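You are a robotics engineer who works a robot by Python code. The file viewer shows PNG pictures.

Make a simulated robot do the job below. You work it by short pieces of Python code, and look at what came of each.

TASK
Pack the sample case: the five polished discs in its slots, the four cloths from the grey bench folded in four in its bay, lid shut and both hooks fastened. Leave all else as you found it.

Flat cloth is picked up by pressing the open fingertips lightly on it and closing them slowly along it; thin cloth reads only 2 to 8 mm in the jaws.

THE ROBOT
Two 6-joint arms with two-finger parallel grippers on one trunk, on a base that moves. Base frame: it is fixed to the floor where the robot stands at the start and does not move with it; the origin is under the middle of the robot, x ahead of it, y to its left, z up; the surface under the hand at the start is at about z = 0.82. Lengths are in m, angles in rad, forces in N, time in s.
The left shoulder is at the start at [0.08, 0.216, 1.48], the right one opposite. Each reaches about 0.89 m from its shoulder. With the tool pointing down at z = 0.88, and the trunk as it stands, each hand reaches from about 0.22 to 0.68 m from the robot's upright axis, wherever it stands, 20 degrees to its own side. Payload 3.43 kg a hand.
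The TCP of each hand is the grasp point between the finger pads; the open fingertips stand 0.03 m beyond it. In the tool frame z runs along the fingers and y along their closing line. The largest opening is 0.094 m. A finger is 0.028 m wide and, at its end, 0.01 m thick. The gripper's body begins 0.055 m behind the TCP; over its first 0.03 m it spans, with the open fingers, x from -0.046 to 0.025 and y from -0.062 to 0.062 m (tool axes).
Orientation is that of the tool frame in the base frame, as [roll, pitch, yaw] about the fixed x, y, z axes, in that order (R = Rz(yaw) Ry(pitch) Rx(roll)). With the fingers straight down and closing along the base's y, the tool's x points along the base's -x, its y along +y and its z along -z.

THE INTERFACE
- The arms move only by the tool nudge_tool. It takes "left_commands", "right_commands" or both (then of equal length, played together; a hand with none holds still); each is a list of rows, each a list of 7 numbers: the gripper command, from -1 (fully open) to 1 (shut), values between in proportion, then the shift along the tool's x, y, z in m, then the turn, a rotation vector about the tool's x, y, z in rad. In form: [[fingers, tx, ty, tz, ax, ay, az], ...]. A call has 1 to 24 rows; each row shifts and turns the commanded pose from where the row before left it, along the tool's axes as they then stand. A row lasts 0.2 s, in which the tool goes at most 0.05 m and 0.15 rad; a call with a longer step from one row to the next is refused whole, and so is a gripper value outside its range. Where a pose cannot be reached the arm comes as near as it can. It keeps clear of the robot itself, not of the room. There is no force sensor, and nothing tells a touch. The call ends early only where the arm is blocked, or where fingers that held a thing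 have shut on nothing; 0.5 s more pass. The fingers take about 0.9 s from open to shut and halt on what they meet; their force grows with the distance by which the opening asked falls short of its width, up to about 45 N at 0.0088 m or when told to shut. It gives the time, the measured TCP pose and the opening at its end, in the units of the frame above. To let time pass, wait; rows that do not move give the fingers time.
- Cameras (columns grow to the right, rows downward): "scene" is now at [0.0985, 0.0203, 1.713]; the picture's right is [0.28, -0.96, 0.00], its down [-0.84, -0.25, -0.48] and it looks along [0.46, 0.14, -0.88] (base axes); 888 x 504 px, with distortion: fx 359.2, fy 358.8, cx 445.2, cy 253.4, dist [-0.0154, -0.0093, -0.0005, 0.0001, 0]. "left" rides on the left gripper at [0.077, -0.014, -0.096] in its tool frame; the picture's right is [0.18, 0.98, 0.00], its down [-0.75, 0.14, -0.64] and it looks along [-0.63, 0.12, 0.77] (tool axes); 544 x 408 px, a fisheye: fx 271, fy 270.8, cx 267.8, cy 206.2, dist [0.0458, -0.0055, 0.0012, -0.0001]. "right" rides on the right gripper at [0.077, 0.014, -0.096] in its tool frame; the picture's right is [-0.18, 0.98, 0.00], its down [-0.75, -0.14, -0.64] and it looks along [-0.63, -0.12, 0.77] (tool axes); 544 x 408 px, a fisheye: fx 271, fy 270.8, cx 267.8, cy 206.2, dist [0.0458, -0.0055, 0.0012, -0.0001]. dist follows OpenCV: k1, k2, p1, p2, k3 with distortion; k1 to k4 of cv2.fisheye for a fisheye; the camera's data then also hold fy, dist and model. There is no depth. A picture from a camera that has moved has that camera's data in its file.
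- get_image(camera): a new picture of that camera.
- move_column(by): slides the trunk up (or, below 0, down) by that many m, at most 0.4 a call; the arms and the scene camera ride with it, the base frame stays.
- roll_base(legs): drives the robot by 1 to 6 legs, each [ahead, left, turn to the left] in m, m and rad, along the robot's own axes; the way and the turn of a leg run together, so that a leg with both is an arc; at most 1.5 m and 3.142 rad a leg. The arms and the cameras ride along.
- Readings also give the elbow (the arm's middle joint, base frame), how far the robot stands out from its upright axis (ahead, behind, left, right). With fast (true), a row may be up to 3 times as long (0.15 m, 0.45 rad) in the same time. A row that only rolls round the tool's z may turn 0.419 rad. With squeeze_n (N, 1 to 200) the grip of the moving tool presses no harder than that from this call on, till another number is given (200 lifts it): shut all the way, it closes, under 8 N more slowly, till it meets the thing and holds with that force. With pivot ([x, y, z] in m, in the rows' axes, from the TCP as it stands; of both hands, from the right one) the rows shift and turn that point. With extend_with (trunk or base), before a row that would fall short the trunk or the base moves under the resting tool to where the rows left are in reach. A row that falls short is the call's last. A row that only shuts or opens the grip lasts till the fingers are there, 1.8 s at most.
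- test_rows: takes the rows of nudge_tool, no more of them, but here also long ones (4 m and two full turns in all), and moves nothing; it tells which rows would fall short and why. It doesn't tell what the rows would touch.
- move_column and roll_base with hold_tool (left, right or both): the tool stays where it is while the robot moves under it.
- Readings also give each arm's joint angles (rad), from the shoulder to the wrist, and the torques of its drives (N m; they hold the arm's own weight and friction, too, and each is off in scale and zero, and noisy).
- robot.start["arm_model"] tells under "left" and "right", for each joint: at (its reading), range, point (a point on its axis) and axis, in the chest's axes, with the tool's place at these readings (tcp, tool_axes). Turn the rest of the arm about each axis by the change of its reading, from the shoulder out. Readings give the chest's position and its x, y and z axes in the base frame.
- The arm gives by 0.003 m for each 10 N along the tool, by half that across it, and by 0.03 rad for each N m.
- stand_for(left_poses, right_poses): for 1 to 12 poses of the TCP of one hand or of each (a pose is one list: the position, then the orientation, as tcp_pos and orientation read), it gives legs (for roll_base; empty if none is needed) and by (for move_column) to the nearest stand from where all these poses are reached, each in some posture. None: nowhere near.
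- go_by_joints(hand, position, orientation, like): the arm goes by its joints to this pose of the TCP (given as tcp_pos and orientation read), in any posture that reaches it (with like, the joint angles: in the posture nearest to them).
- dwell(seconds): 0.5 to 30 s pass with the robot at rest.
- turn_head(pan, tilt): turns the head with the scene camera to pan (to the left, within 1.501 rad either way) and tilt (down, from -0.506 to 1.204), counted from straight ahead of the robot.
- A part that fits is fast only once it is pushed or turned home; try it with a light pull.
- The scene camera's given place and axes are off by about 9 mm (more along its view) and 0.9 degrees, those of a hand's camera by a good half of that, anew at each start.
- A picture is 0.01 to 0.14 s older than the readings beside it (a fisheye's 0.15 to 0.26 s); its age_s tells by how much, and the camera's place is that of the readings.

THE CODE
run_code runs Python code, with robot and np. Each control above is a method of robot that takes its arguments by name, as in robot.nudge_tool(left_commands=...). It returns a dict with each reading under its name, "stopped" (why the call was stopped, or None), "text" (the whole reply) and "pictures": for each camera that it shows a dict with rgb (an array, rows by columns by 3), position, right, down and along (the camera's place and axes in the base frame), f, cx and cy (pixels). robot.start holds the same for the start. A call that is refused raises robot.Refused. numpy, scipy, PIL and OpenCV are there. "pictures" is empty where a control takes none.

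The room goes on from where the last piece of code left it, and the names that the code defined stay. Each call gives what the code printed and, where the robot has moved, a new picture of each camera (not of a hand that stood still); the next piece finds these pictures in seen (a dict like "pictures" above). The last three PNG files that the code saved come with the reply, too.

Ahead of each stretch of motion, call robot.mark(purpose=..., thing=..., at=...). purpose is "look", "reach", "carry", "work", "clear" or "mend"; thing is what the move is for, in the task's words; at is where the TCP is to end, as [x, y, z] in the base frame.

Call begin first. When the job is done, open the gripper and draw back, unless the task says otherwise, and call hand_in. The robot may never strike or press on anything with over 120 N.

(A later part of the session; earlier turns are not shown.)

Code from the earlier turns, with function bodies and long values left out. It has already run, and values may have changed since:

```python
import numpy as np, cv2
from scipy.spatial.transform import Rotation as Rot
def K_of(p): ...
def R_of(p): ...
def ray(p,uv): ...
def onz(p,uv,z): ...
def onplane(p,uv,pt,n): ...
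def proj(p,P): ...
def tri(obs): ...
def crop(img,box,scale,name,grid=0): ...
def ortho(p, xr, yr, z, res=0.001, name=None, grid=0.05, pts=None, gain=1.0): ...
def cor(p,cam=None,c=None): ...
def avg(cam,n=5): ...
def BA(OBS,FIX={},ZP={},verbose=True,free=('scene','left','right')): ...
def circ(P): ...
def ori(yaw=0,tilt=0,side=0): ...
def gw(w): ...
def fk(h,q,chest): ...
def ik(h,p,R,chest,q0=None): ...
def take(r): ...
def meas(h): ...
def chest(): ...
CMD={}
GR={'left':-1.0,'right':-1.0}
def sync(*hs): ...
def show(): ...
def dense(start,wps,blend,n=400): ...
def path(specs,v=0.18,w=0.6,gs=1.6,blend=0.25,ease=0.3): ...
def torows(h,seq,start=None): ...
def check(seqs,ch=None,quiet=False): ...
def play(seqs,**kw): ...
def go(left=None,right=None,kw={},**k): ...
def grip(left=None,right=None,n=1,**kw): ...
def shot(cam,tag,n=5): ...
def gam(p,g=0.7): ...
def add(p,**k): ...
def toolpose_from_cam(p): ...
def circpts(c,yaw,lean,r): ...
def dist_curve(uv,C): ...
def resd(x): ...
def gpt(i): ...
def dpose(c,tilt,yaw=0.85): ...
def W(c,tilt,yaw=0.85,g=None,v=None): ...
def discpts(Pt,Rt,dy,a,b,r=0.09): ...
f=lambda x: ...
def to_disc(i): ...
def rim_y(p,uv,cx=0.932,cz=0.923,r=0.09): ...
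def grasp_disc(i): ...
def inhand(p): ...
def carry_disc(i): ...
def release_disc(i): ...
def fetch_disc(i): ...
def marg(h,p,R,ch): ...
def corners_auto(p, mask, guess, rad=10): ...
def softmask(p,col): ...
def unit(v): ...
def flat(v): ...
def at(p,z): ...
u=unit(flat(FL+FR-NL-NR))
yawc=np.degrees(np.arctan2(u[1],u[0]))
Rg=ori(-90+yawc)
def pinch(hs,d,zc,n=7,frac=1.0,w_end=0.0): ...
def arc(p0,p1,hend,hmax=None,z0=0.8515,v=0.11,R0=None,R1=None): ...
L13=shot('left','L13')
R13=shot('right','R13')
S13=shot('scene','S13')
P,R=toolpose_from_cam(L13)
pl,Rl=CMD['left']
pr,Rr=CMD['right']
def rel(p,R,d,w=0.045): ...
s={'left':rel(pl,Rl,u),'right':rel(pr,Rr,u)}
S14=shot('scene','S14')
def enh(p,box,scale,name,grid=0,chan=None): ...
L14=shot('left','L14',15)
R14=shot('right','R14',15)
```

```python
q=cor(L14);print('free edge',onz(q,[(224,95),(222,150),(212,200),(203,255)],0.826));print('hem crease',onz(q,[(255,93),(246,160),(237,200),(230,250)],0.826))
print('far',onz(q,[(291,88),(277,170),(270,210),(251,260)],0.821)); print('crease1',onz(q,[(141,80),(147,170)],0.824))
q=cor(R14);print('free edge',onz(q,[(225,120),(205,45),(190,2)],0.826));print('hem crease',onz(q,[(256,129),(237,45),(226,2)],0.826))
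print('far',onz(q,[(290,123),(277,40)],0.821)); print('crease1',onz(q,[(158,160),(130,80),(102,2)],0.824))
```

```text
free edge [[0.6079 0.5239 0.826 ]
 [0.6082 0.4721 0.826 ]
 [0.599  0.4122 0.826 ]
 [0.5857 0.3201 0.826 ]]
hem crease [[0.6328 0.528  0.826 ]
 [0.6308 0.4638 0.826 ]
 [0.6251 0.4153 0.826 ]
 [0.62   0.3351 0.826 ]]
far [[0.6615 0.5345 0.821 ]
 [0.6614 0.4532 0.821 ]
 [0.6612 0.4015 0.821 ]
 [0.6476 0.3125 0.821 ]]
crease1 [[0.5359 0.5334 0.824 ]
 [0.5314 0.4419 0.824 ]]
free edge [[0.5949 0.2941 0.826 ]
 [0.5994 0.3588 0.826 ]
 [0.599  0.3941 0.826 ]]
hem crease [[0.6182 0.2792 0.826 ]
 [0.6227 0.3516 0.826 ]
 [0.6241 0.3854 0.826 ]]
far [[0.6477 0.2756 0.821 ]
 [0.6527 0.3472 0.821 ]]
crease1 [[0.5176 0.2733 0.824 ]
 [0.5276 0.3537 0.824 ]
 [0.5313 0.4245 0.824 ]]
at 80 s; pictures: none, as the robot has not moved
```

```python
R0_=ori(yawc); g6=gw(0.06)
sl=np.array([0.601,0.488,0]); sr=np.array([0.591,0.322,0])
robot.mark(purpose='mend',thing='blue cloth, turned-back hem',at=list(at(sl,0.854)))
go(left=[(at(sl+[0.01,0.012,0],0.925),ori(-35),g6),(at(sl,0.885),R0_),(at(sl,0.862),R0_,None,0.08),(at(sl,0.854),R0_,None,0.03)],
   right=[(at(sr+[0.0,-0.012,0],0.935),ori(-35),g6),(at(sr,0.885),R0_),(at(sr,0.862),R0_,None,0.08),(at(sr,0.854),R0_,None,0.03)],w=0.7)
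show()
L15=shot('left','L15');R15=shot('right','R15')
enh(L15,(100,20,444,280),3.5,'a.png',20,2)
enh(R15,(100,20,444,280),3.5,'b.png',20,2)
```

```text
left tcp [0.6018 0.4879 0.8545] err mm [ 0.8 -0.1  0.5] rot [0.004 0.002 0.002] w 0.0601 q [-0.517, 0.401, 0.0, 0.962, -0.002, -1.367, 0.475] tq [0.2, 15.57, 0.1, 7.09, 0.02, 0.03, -0.09]
right tcp [0.5913 0.3219 0.8542] err mm [ 0.3 -0.1  0.2] rot [-0.002  0.    -0.003] w 0.0601 q [-0.073, 0.166, 0.0, 1.3, -0.002, -1.466, 0.12] tq [-0.69, 11.02, 1.02, 5.17, -0.07, -0.33, 0.18]
clock 83.1 base [0.108, 0.512, -0.008] chest [0.106, 0.5133, 1.4803] stopped None
at 83 s; pictures: scene, right, left, a.png, b.png
```

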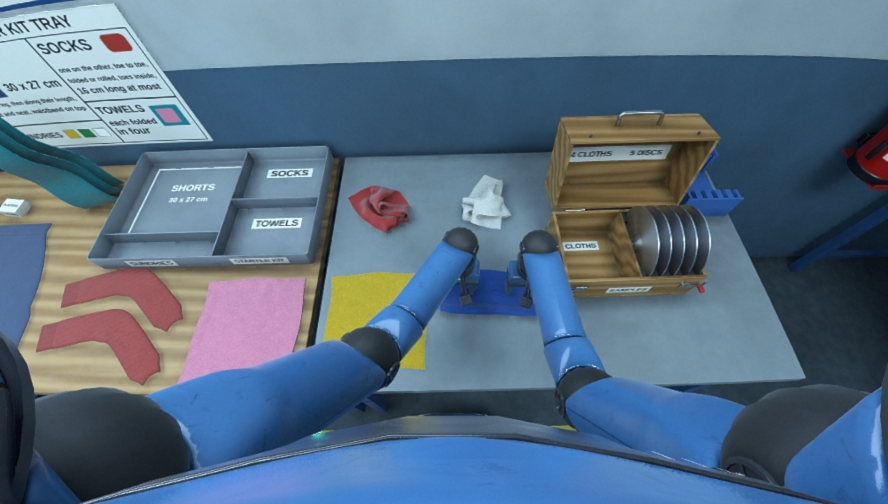

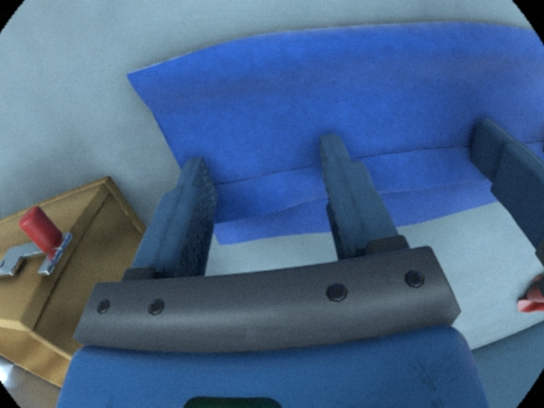

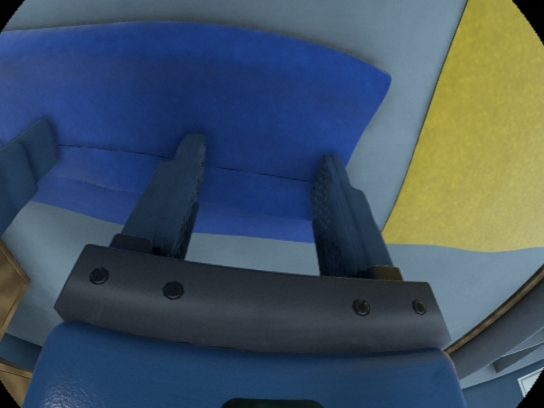

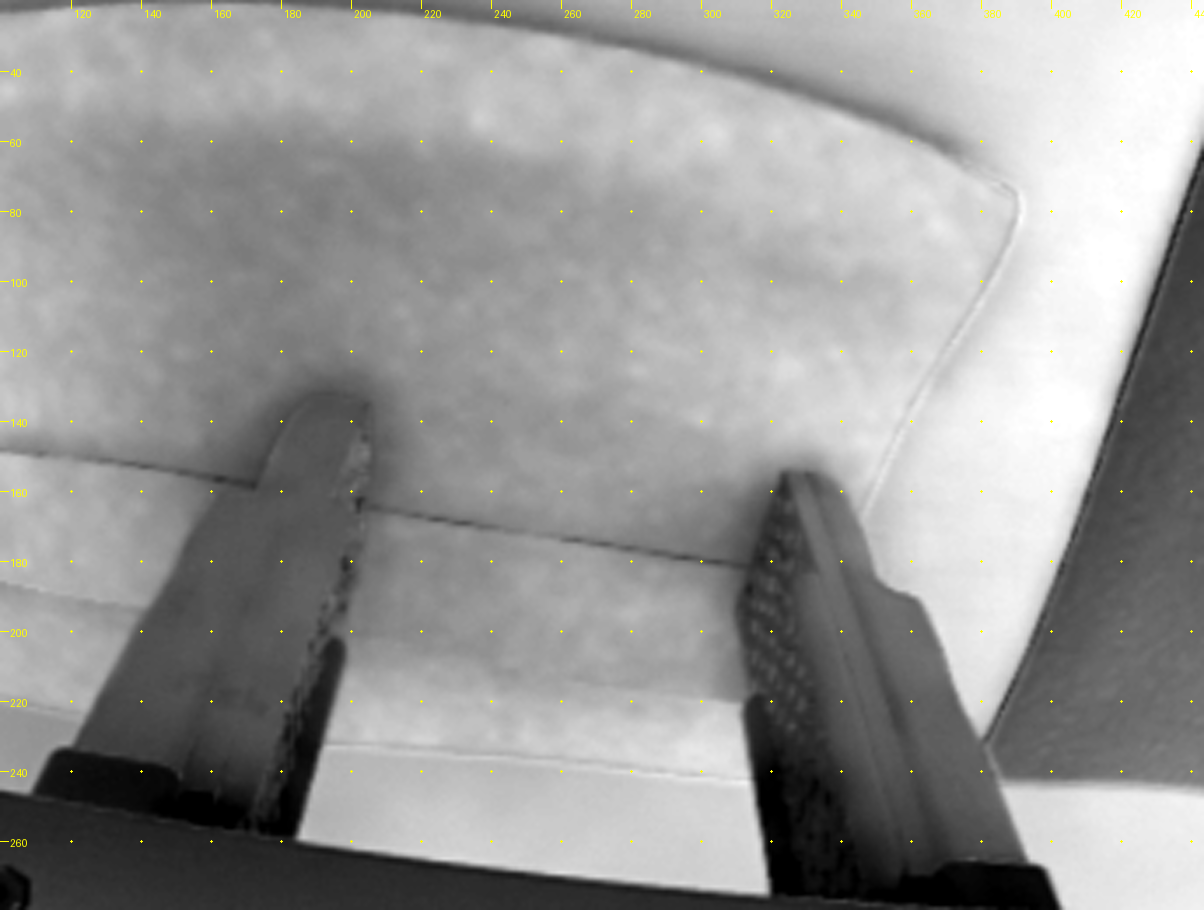

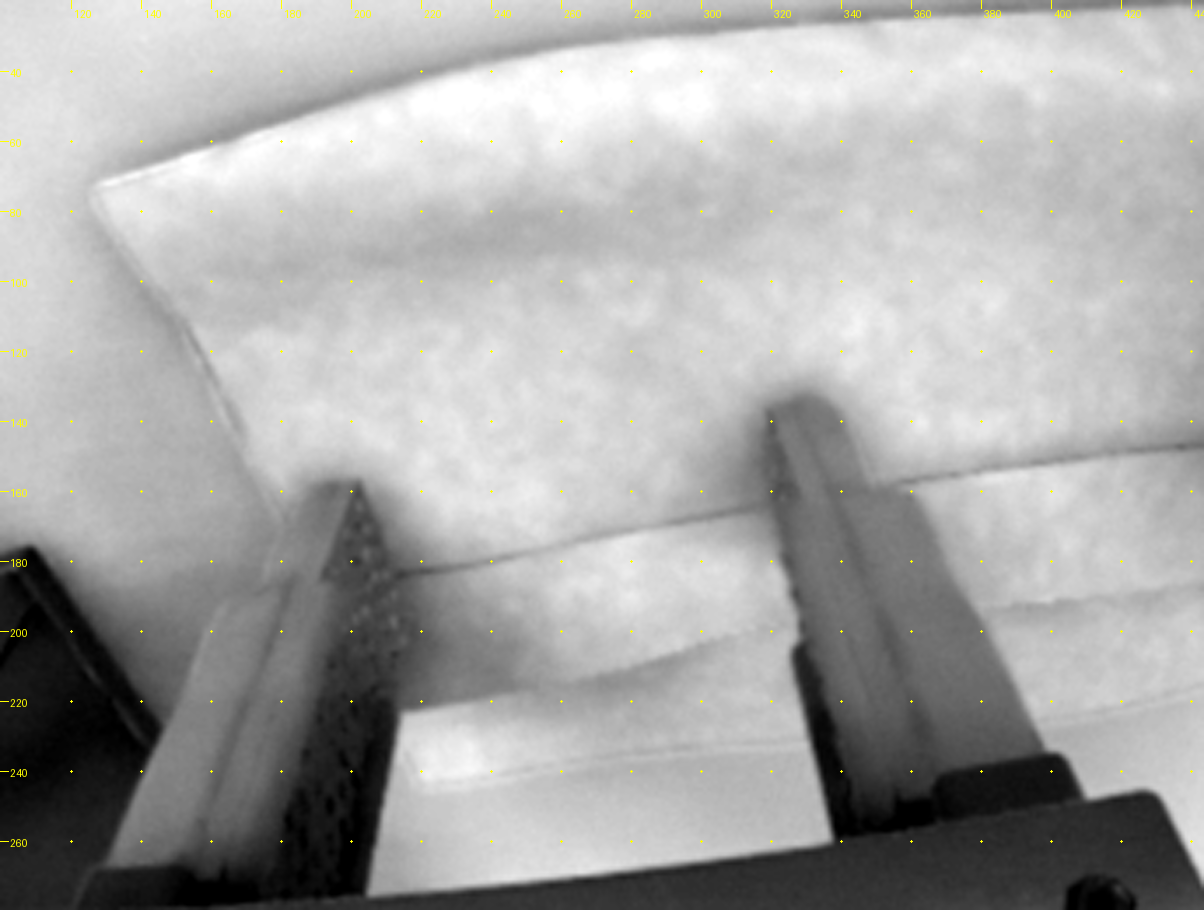

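```python
robot.mark(purpose='mend',thing='blue cloth, turned-back hem',at=list(at(sl+u*0.055,0.8535)))
go(left=[(at(sl+u*0.005,0.8535),R0_,None,0.04),(at(sl+u*0.055,0.8535),R0_,None,0.045)],right=[(at(sr+u*0.005,0.8535),R0_,None,0.04),(at(sr+u*0.055,0.8535),R0_,None,0.045)])
show()
L16=shot('left','L16');R16=shot('right','R16')
enh(L16,(100,0,444,280),3.5,'a.png',20,2)
enh(R16,(100,0,444,280),3.5,'b.png',20,2)
```

```text
left tcp [0.6565 0.4856 0.8541] err mm [0.6 0.6 0.6] rot [0.006 0.003 0.002] w 0.0601 q [-0.468, 0.646, 0.0, 0.539, -0.003, -1.189, 0.428] tq [0.61, 19.35, 0.07, 5.82, 0.0, 0.2, -0.11]
right tcp [0.6464 0.3191 0.8539] err mm [0.5 0.1 0.4] rot [-0.002  0.    -0.005] w 0.0601 q [-0.061, 0.346, 0.0, 1.047, -0.002, -1.393, 0.108] tq [-0.51, 13.88, 0.89, 5.49, 0.05, -0.2, 0.07]
clock 85.0 base [0.108, 0.512, -0.008] chest [0.1062, 0.5131, 1.4803] stopped None
at 85 s; pictures: scene, right, left, a.png, b.png
```

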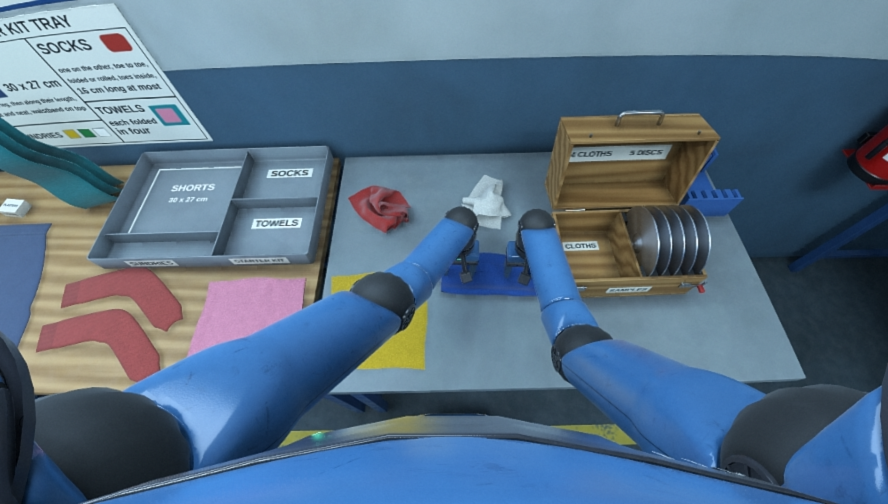

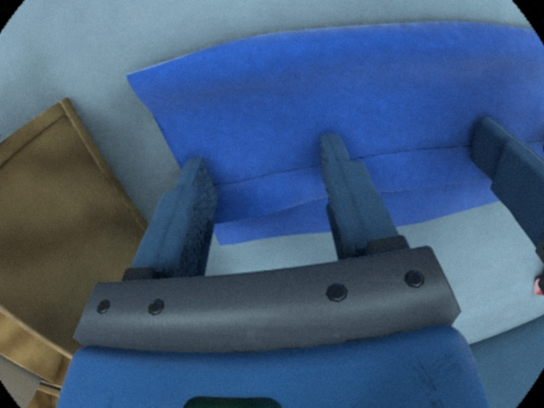

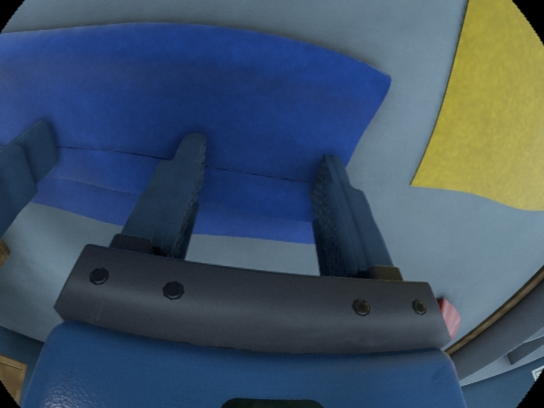

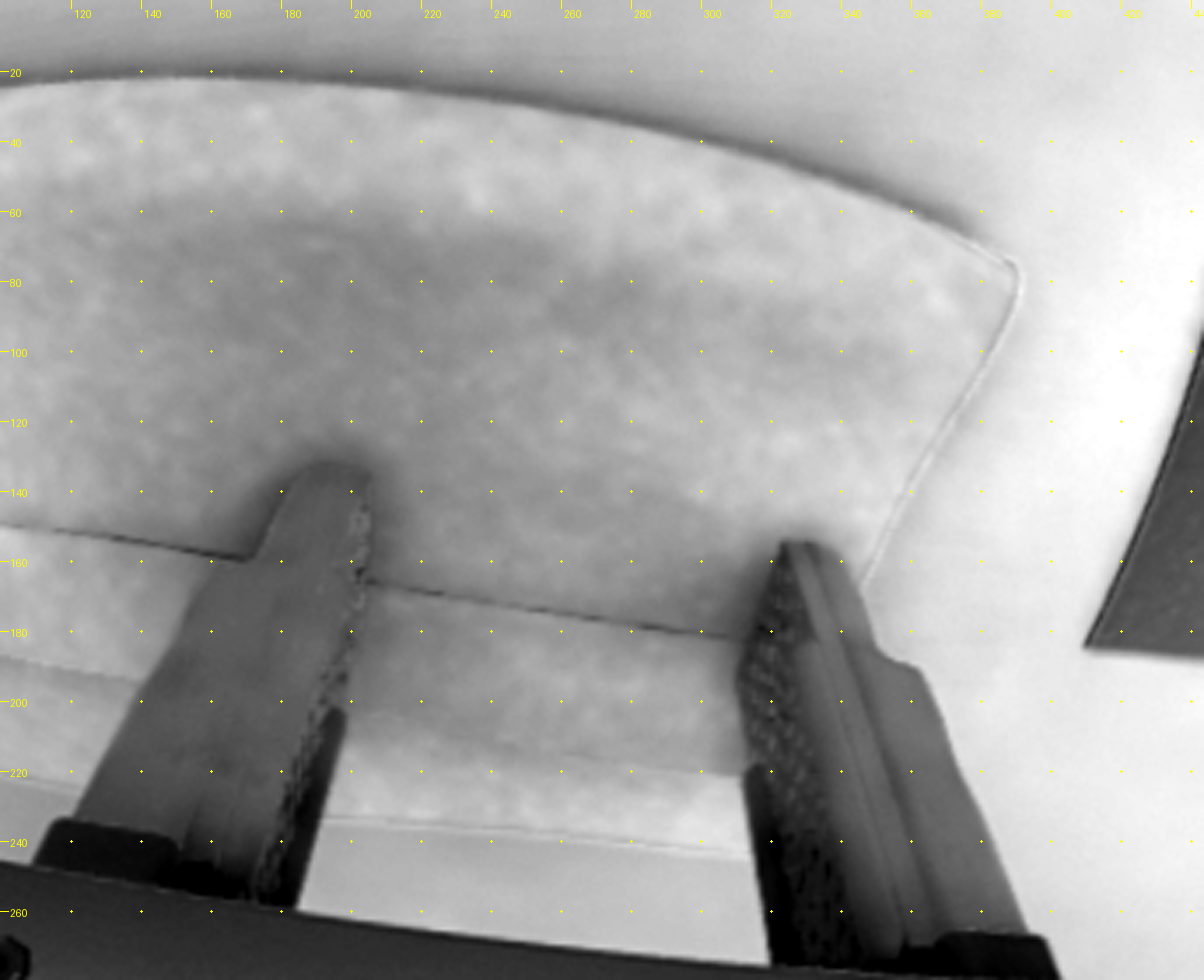

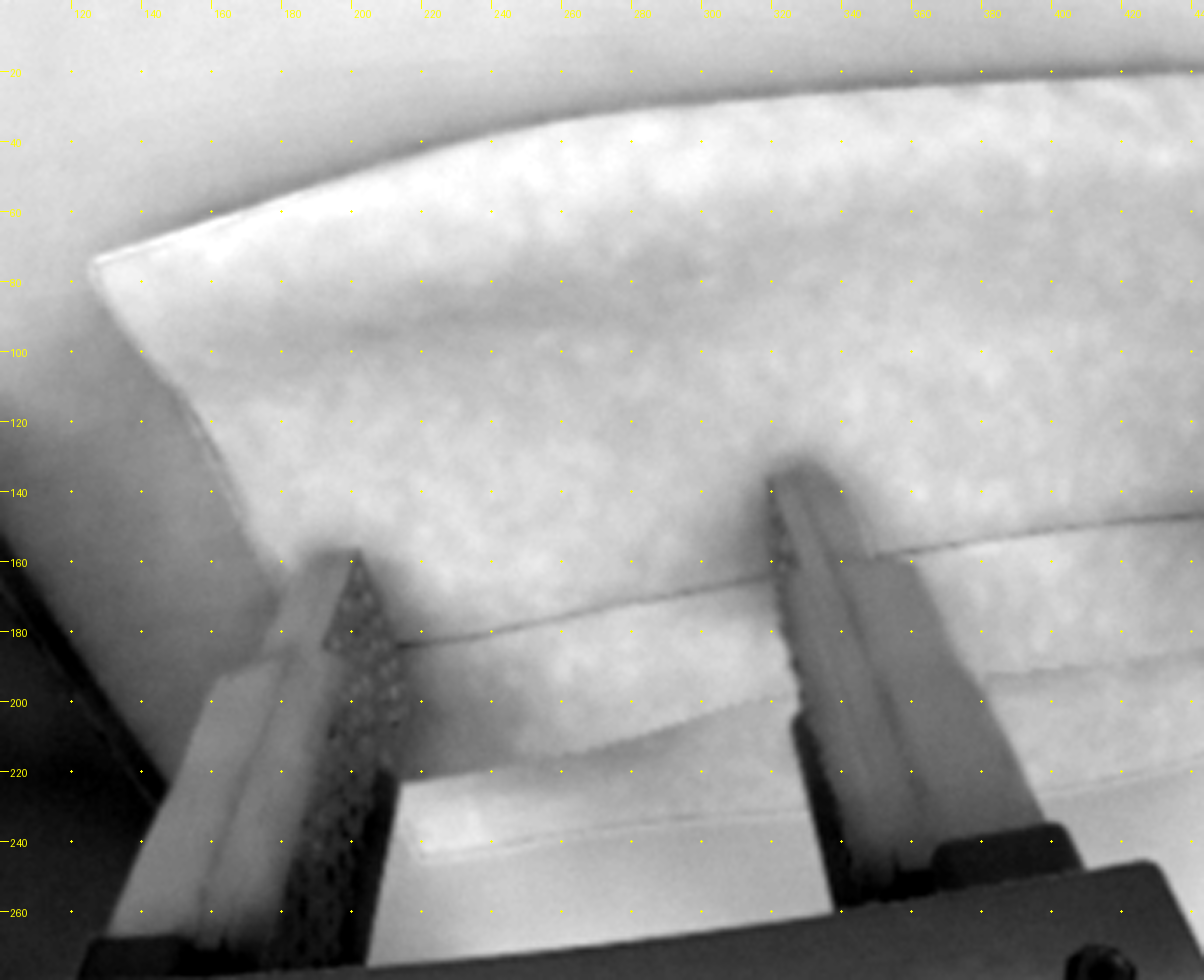

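```python
sl2=sl-u*0.03; sr2=sr-u*0.03
# hem's free edge after the slide
hl=np.array([0.608,0.497,0])-u*0.03; hr=np.array([0.596,0.312,0])-u*0.03
robot.mark(purpose='mend',thing='blue cloth, turned-back hem',at=list(at(hl-u*0.01,0.868)))
g2=gw(0.022)
go(left=[(at(sl2,0.8535),R0_,None,0.06),(at(sl2,0.8535),R0_),(at(sl2,0.868),R0_,None,0.06),(at(hl-u*0.01+[0,0.01,0],0.88),ori(-50),gw(0.035)),(at(hl-u*0.01,0.868),Rg,g2)],
   right=[(at(sr2,0.8535),R0_,None,0.06),(at(sr2,0.8535),R0_),(at(sr2,0.868),R0_,None,0.06),(at(hr-u*0.01-[0,0.008,0],0.88),ori(-50),gw(0.035)),(at(hr-u*0.01,0.868),Rg,g2)],w=0.7)
show()
L17=shot('left','L17',8);R17=shot('right','R17',8)
enh(L17,(100,0,444,280),3.5,'a.png',20,2)
enh(R17,(100,0,444,280),3.5,'b.png',20,2)
```

```text
left tcp [0.5691 0.4995 0.8675] err mm [ 1.   0.3 -0.5] rot [-0.002  0.002  0.002] w 0.0226 q [-0.529, 0.267, 0.0, 1.206, 0.002, -1.473, -1.084] tq [0.46, 14.38, 0.13, 7.11, -0.01, 0.12, -0.08]
right tcp [0.5572 0.3139 0.8677] err mm [ 1.1 -0.3 -0.3] rot [-0.003  0.005 -0.001] w 0.0222 q [-0.059, 0.059, 0.0, 1.477, -0.003, -1.541, 1.674] tq [-0.55, 10.62, 0.9, 5.42, 0.01, -0.1, 0.12]
clock 89.4 base [0.108, 0.512, -0.008] chest [0.1064, 0.513, 1.4803] stopped None
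at 89 s; pictures: scene, right, left, a.png, b.png
```

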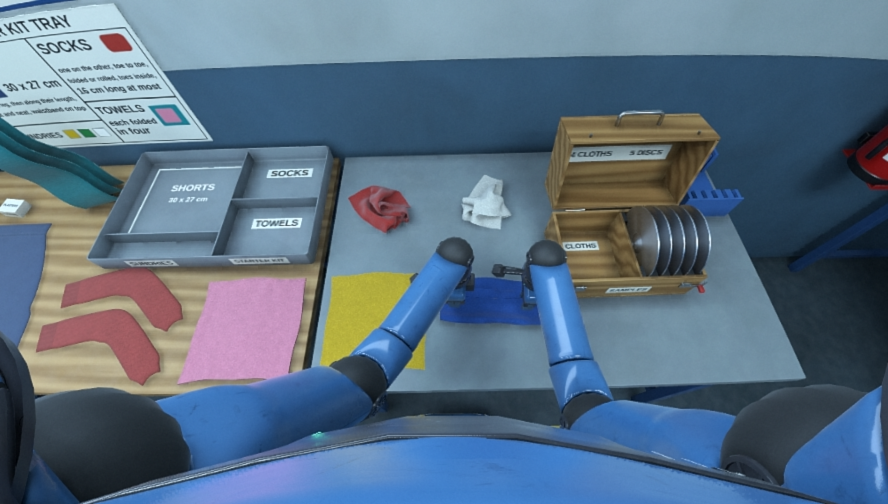

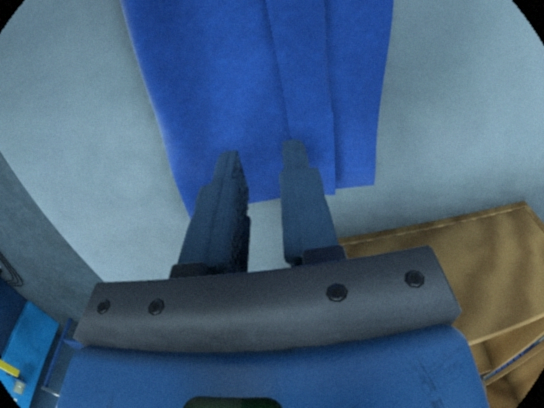

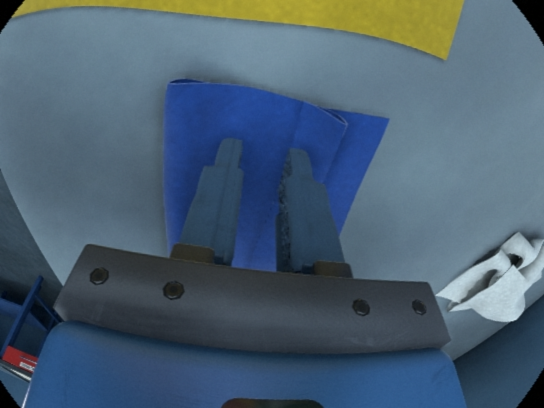

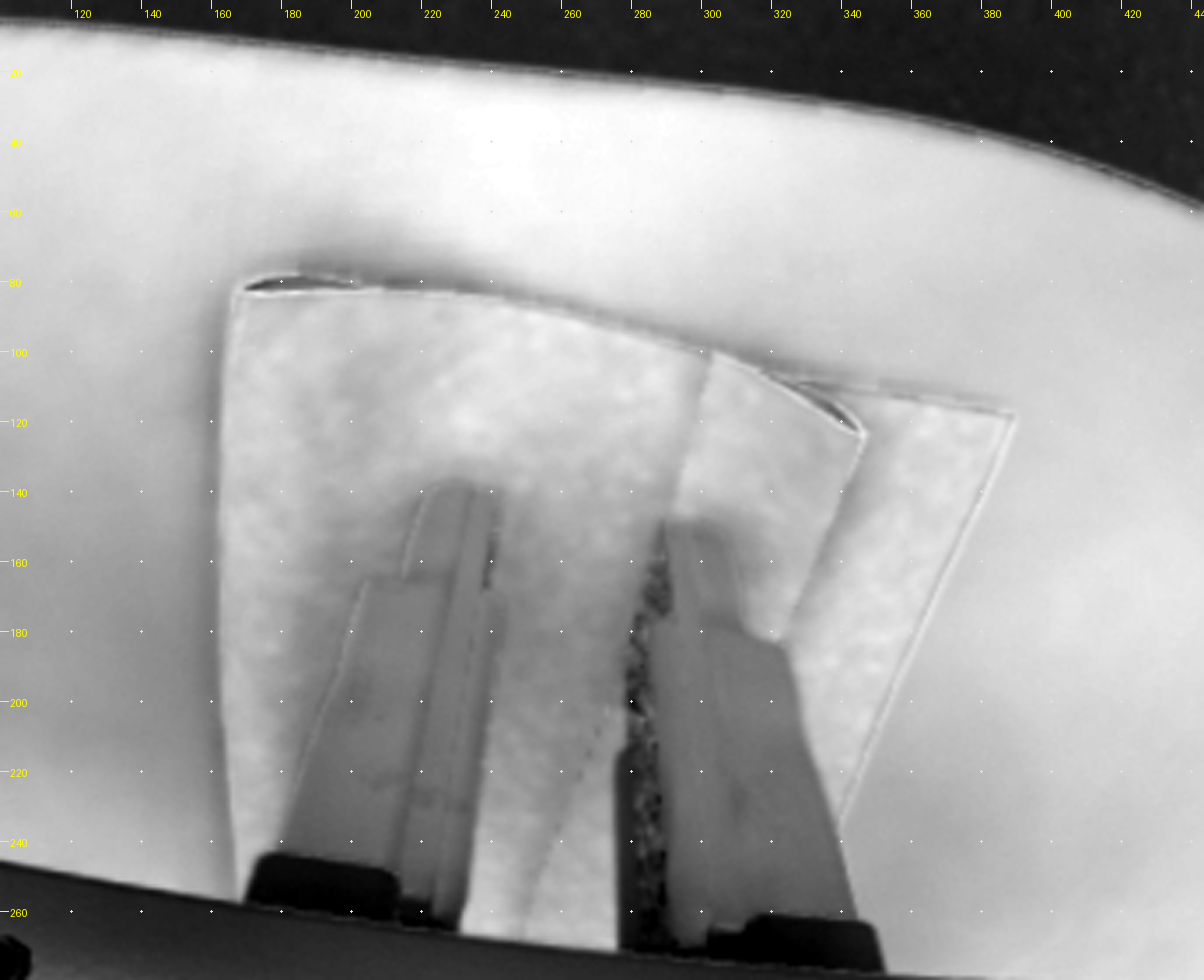

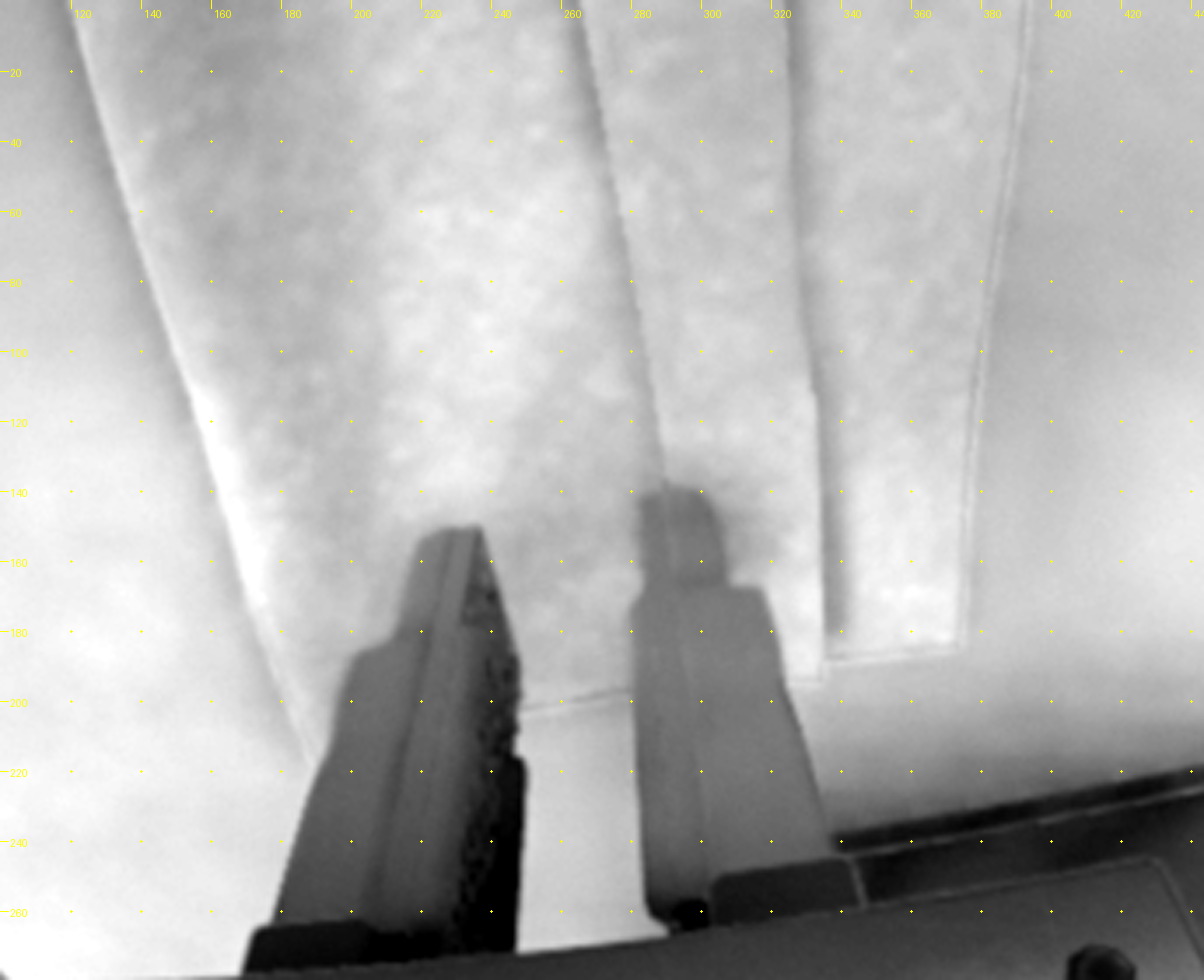

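```python
el_=onz(cor(L17),[(302,101),(293,145)],0.824);er_=onz(cor(R17),[(289,135),(278,60)],0.824);print(el_,er_)
hl=np.array([el_[1][0],0.499,0]); hr=np.array([er_[0][0]-0.0005,0.314,0])
def spread_seq(hp,w0,w1,n,zr,diff,yaw,uu):
    seq=[]; rear=hp-uu*(w0+0.001)
    def pose(w,dz=0):
        ang=np.degrees(diff/(w+0.006)); R=Rot.from_euler('z',yaw,degrees=True)*Rot.from_euler('y',-ang,degrees=True)*ori(-90)
        tip=at(rear+uu*w/2,zr-0.03+diff/2+dz)
        return (tip-R.apply([0,0,0.03]),R,gw(w))
    seq=[pose(w0,0.008),pose(w0,0.003),pose(w0,0.0005),pose(w0)]
    for i in range(1,n+1): seq.append(pose(w0+(w1-w0)*i/n))
    seq.append(seq[-1]); return seq
s={'left':spread_seq(hl,0.022,0.082,10,0.8514,0.0015,yawc,u),'right':spread_seq(hr,0.022,0.082,10,0.8514,0.0015,yawc,u)}
check(s); robot.mark(purpose='mend',thing='blue cloth, turned-back hem',at=list(s['left'][-1][0])); play(s); show()
L18=shot('left','L18',8);R18=shot('right','R18',8)
enh(L18,(100,0,444,280),3.5,'a.png',20,2)
enh(R18,(100,0,444,280),3.5,'b.png',20,2)
```

```text
[[0.5854 0.5333 0.824 ]
 [0.5852 0.507  0.824 ]] [[0.5727 0.3236 0.824 ]
 [0.5761 0.3651 0.824 ]]
left rows 15 ik err 0.0000 margin 0.60 joint 5 at [0.572 0.5   0.86 ] elbow z min 1.139 max step 0.07 q end [-0.5   0.38  0.    0.99 -0.01 -1.35 -1.11]
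right rows 15 ik err 0.0000 margin 0.55 joint 5 at [0.559 0.315 0.86 ] elbow z min 1.119 max step 0.08 q end [-0.05  0.15  0.    1.32 -0.   -1.45  1.67]
left tcp [0.6035 0.4983 0.8529] err mm [0.8 0.3 0.8] rot [0.002 0.006 0.002] w 0.082 q [-0.497, 0.38, 0.0, 0.99, -0.007, -1.361, -1.114] tq [0.35, 14.98, 0.18, 6.05, -0.19, 0.49, -0.06]
right tcp [0.5903 0.313  0.8526] err mm [ 0.6 -0.   0.5] rot [-0.005  0.007 -0.004] w 0.0819 q [-0.054, 0.157, 0.0, 1.307, -0.005, -1.454, 1.674] tq [-0.3, 10.56, 0.89, 4.71, 0.01, 0.31, 0.08]
clock 92.5 base [0.108, 0.512, -0.008] chest [0.1058, 0.5132, 1.4803] stopped None
at 93 s; pictures: scene, right, left, a.png, b.png
```

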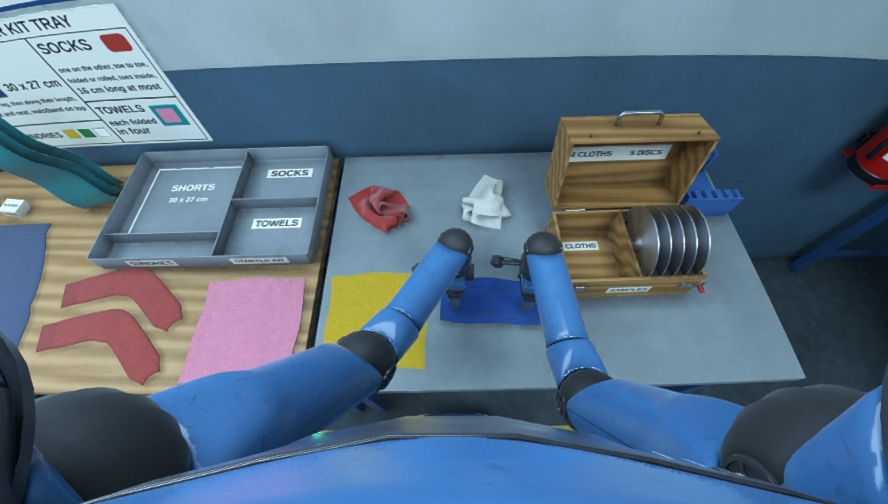

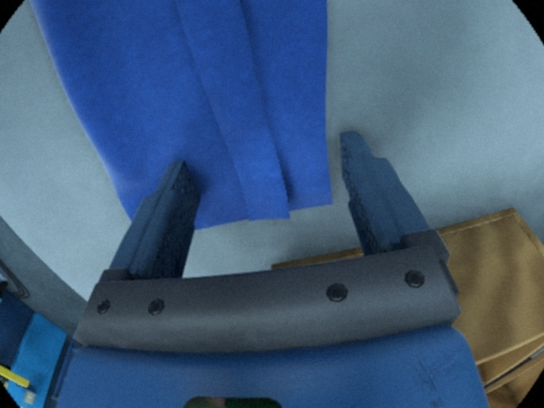

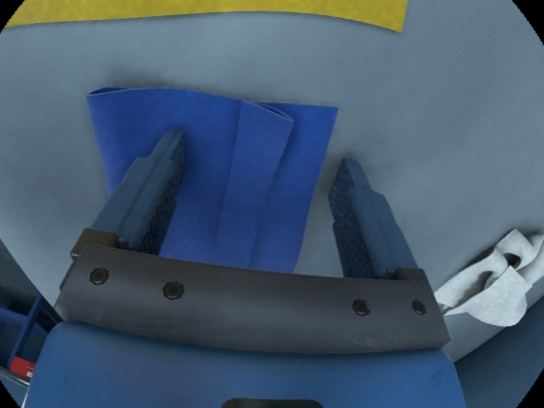

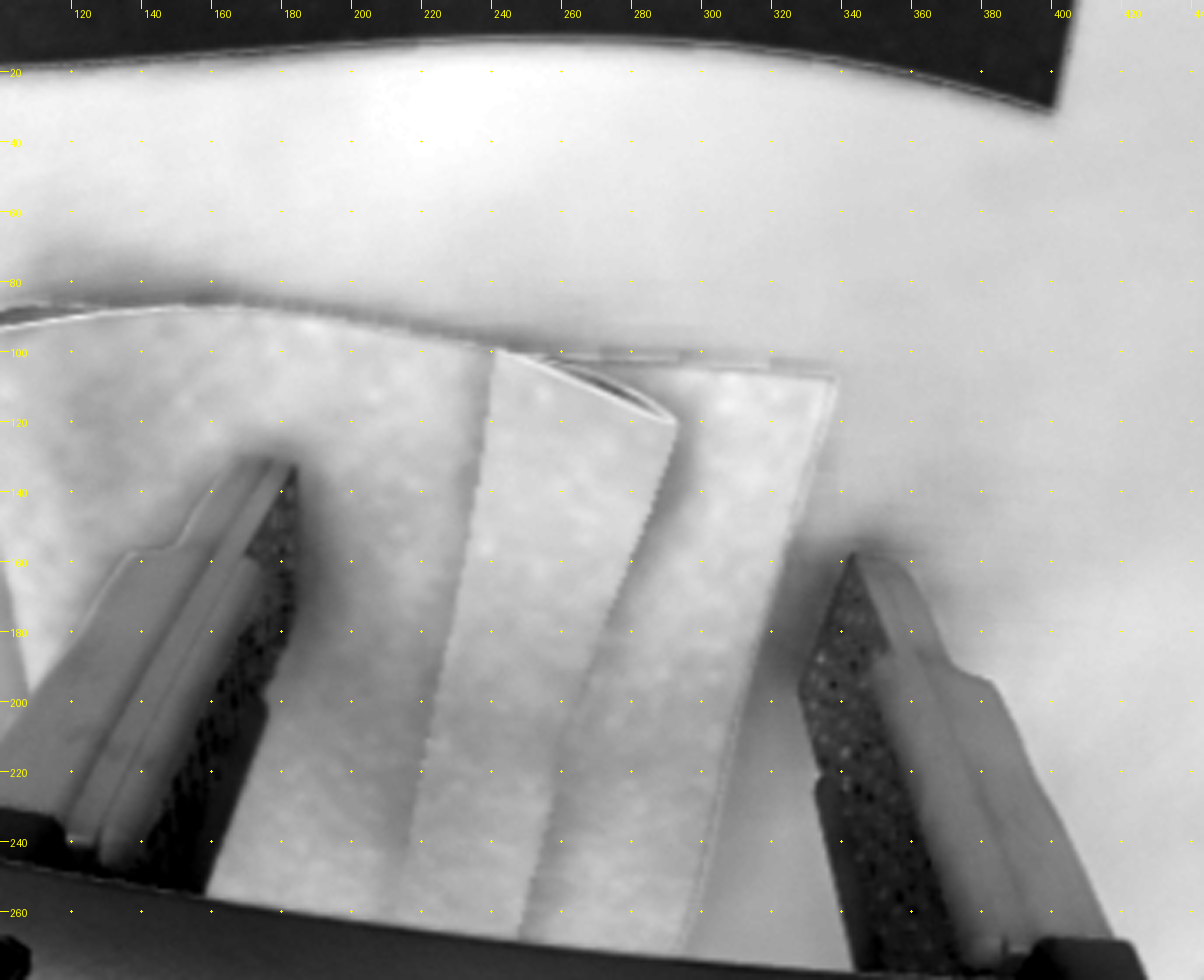

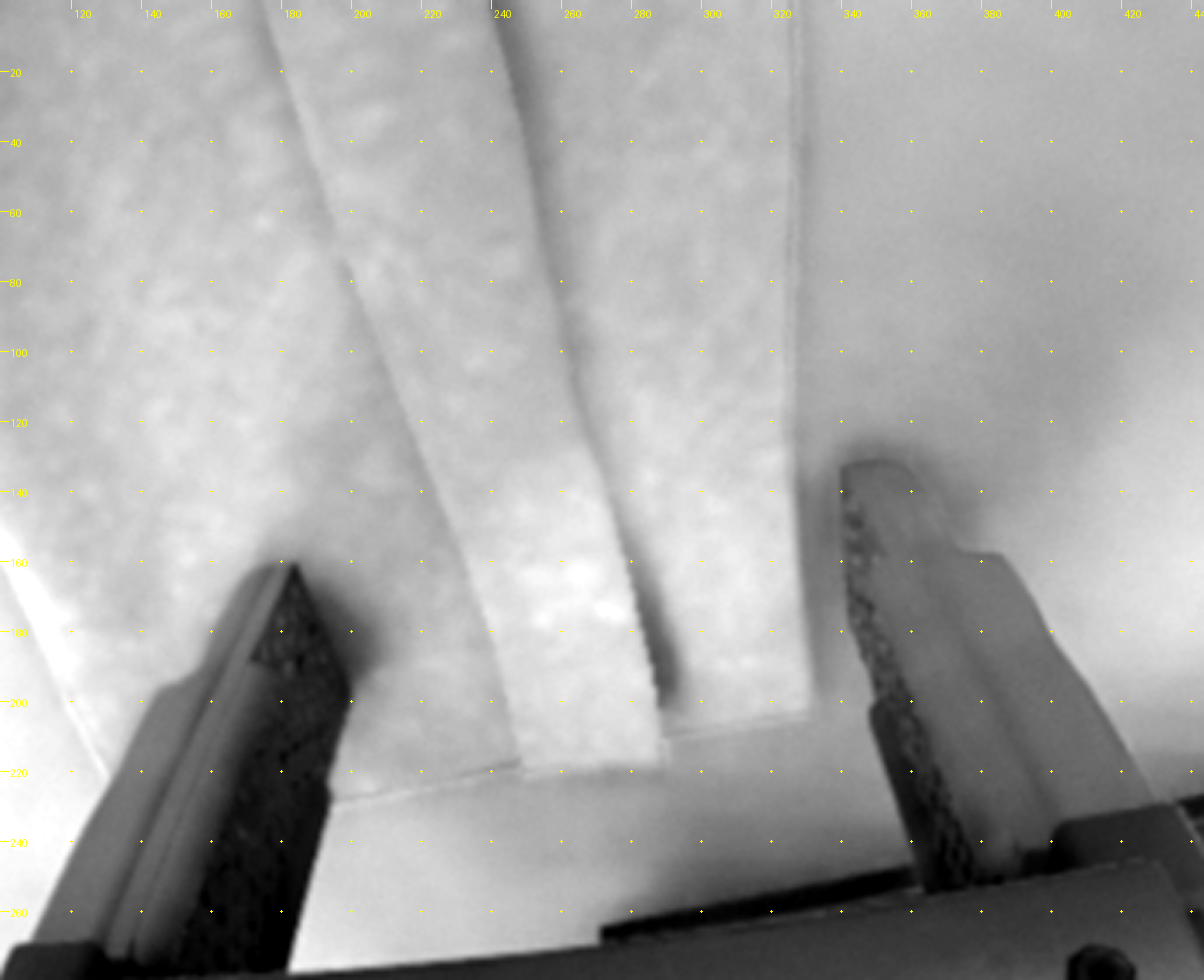

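```python
el_=onz(cor(L18),[(240,105),(233,155),(226,195)],0.8235);er_=onz(cor(R18),[(247,205),(232,155),(215,110)],0.8235);print(el_,er_)
hl=np.array([np.interp(0.499,el_[::-1,1],el_[::-1,0])-0.002,0.499,0]); hr=np.array([np.interp(0.314,er_[:,1],er_[:,0])-0.002,0.314,0])
s={}
for h,hp in(('left',hl),('right',hr)):
    q=spread_seq(hp,0.048,0.094,10,0.8497,0.0007,yawc,u); p,R=CMD[h]
    up=[0,0,0.009]
    s[h]=[(p+up,R,GR[h]),((p+up+q[0][0])/2+[0,0,0.003],R,gw(0.065)),(q[0][0]+[0,0,0.004],q[0][1],q[0][2])]+q
check(s); robot.mark(purpose='mend',thing='blue cloth, turned-back hem',at=list(s['left'][-1][0]))
play({h:q[:11] for h,q in s.items()}); show()
L19=shot('left','L19',8);R19=shot('right','R19',8)
enh(L19,(100,0,444,280),3.5,'a.png',20,2)
enh(R19,(100,0,444,280),3.5,'b.png',20,2)
```

```text
[[0.5896 0.531  0.8235]
 [0.588  0.5035 0.8235]
 [0.5853 0.4768 0.8235]] [[0.5737 0.2914 0.8235]
 [0.576  0.3257 0.8235]
 [0.5759 0.3514 0.8235]]
left rows 18 ik err 0.0000 margin 0.55 joint 5 at [0.56  0.5   0.862] elbow z min 1.138 max step 0.11 q end [-0.52  0.32  0.    1.06 -0.   -1.38 -1.1 ]
right rows 18 ik err 0.0000 margin 0.50 joint 5 at [0.548 0.315 0.862] elbow z min 1.119 max step 0.08 q end [-0.05  0.1   0.    1.37 -0.   -1.46  1.67]
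left tcp [0.5701 0.4999 0.8529] err mm [0.6 0.  2.9] rot [-0.    -0.001  0.002] w 0.0655 q [-0.529, 0.279, 0.0, 1.138, -0.005, -1.41, -1.082] tq [1.13, 12.02, 0.15, 4.87, -0.3, 0.28, -0.09]
right tcp [0.5564 0.315  0.8526] err mm [-0.7  0.1  2.6] rot [-0.003 -0.006 -0.003] w 0.0658 q [-0.061, 0.058, 0.0, 1.428, -0.003, -1.473, 1.681] tq [0.65, 8.31, 0.79, 4.27, -0.16, 0.31, 0.08]
clock 95.1 base [0.108, 0.512, -0.008] chest [0.1042, 0.5136, 1.4803] stopped None
at 95 s; pictures: scene, right, left, a.png, b.png
```

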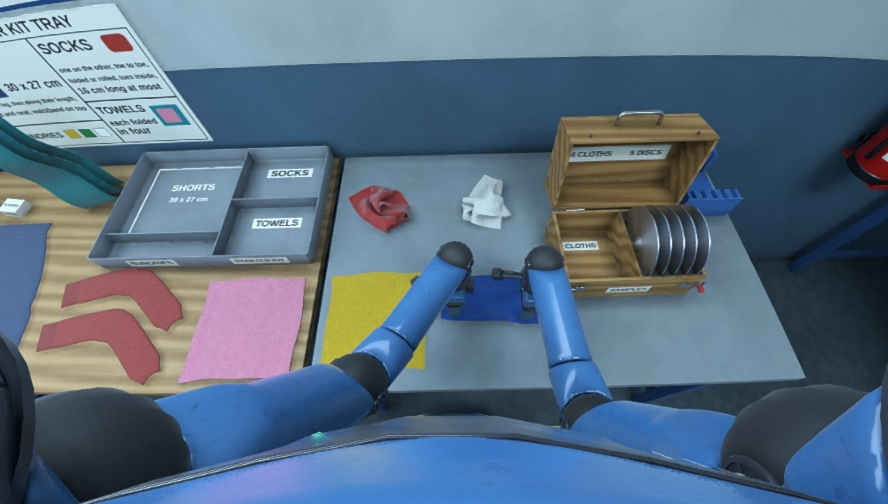

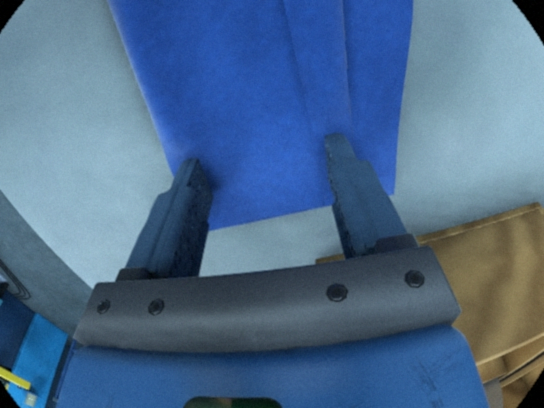

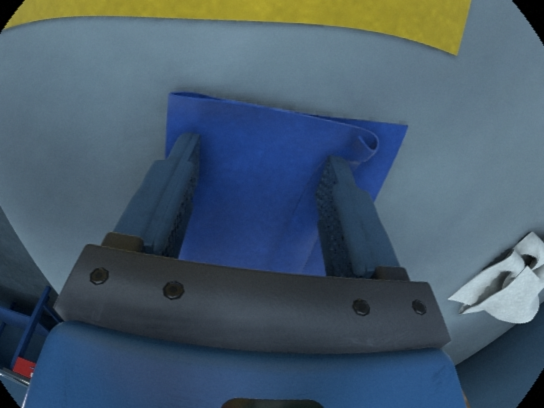

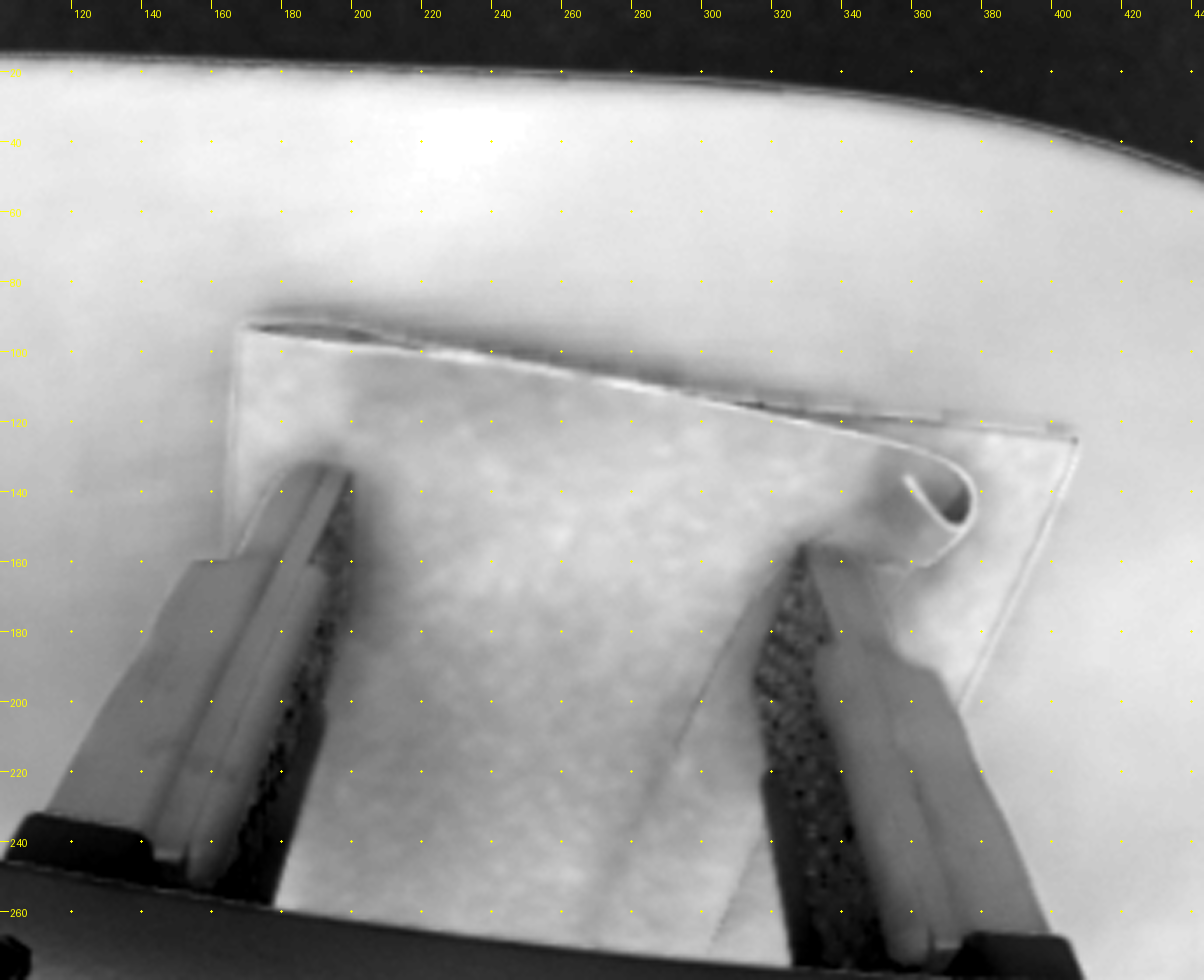

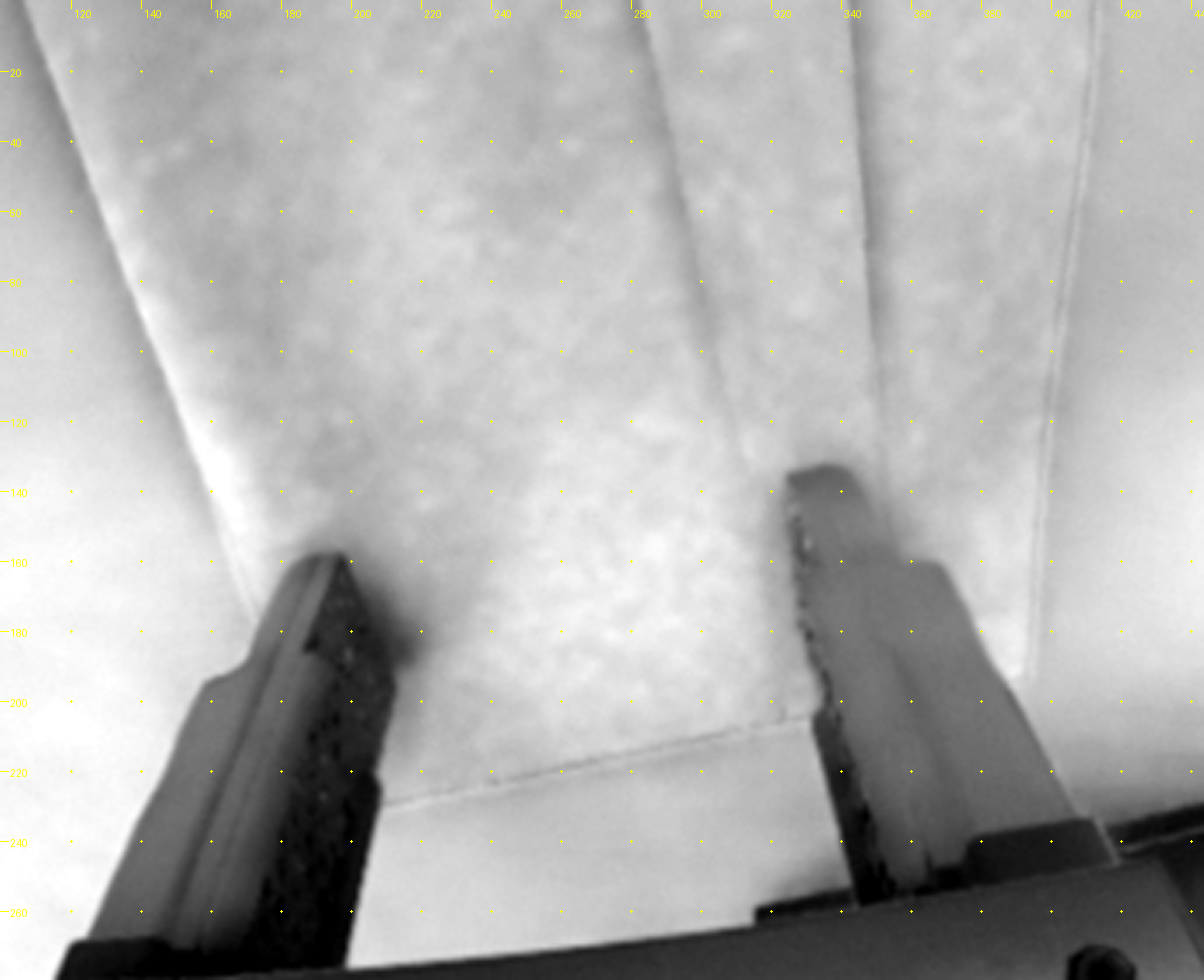

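```python
play({h:q[11:] for h,q in s.items()}); show()
L20=shot('left','L20',8);R20=shot('right','R20',8)
enh(L20,(100,0,444,280),3.5,'a.png',20,2)
enh(R20,(100,0,444,280),3.5,'b.png',20,2)
```

```text
left tcp [0.5842 0.4989 0.8524] err mm [ 0.9 -0.2  2.4] rot [-0.005 -0.01  -0.004] w 0.0939 q [-0.515, 0.316, 0.0, 1.084, -0.005, -1.384, -1.103] tq [0.05, 13.81, 0.19, 5.84, -0.05, 0.17, -0.03]
right tcp [0.5709 0.3142 0.8521] err mm [-0.1  0.1  2.1] rot [-0.004 -0.012 -0.003] w 0.0939 q [-0.059, 0.098, 0.0, 1.381, -0.005, -1.459, 1.677] tq [-0.25, 9.37, 0.64, 4.27, -0.01, -0.1, 0.17]
clock 97.0 base [0.108, 0.512, -0.008] chest [0.1048, 0.5134, 1.4803] stopped None
at 97 s; pictures: scene, right, left, a.png, b.png
```

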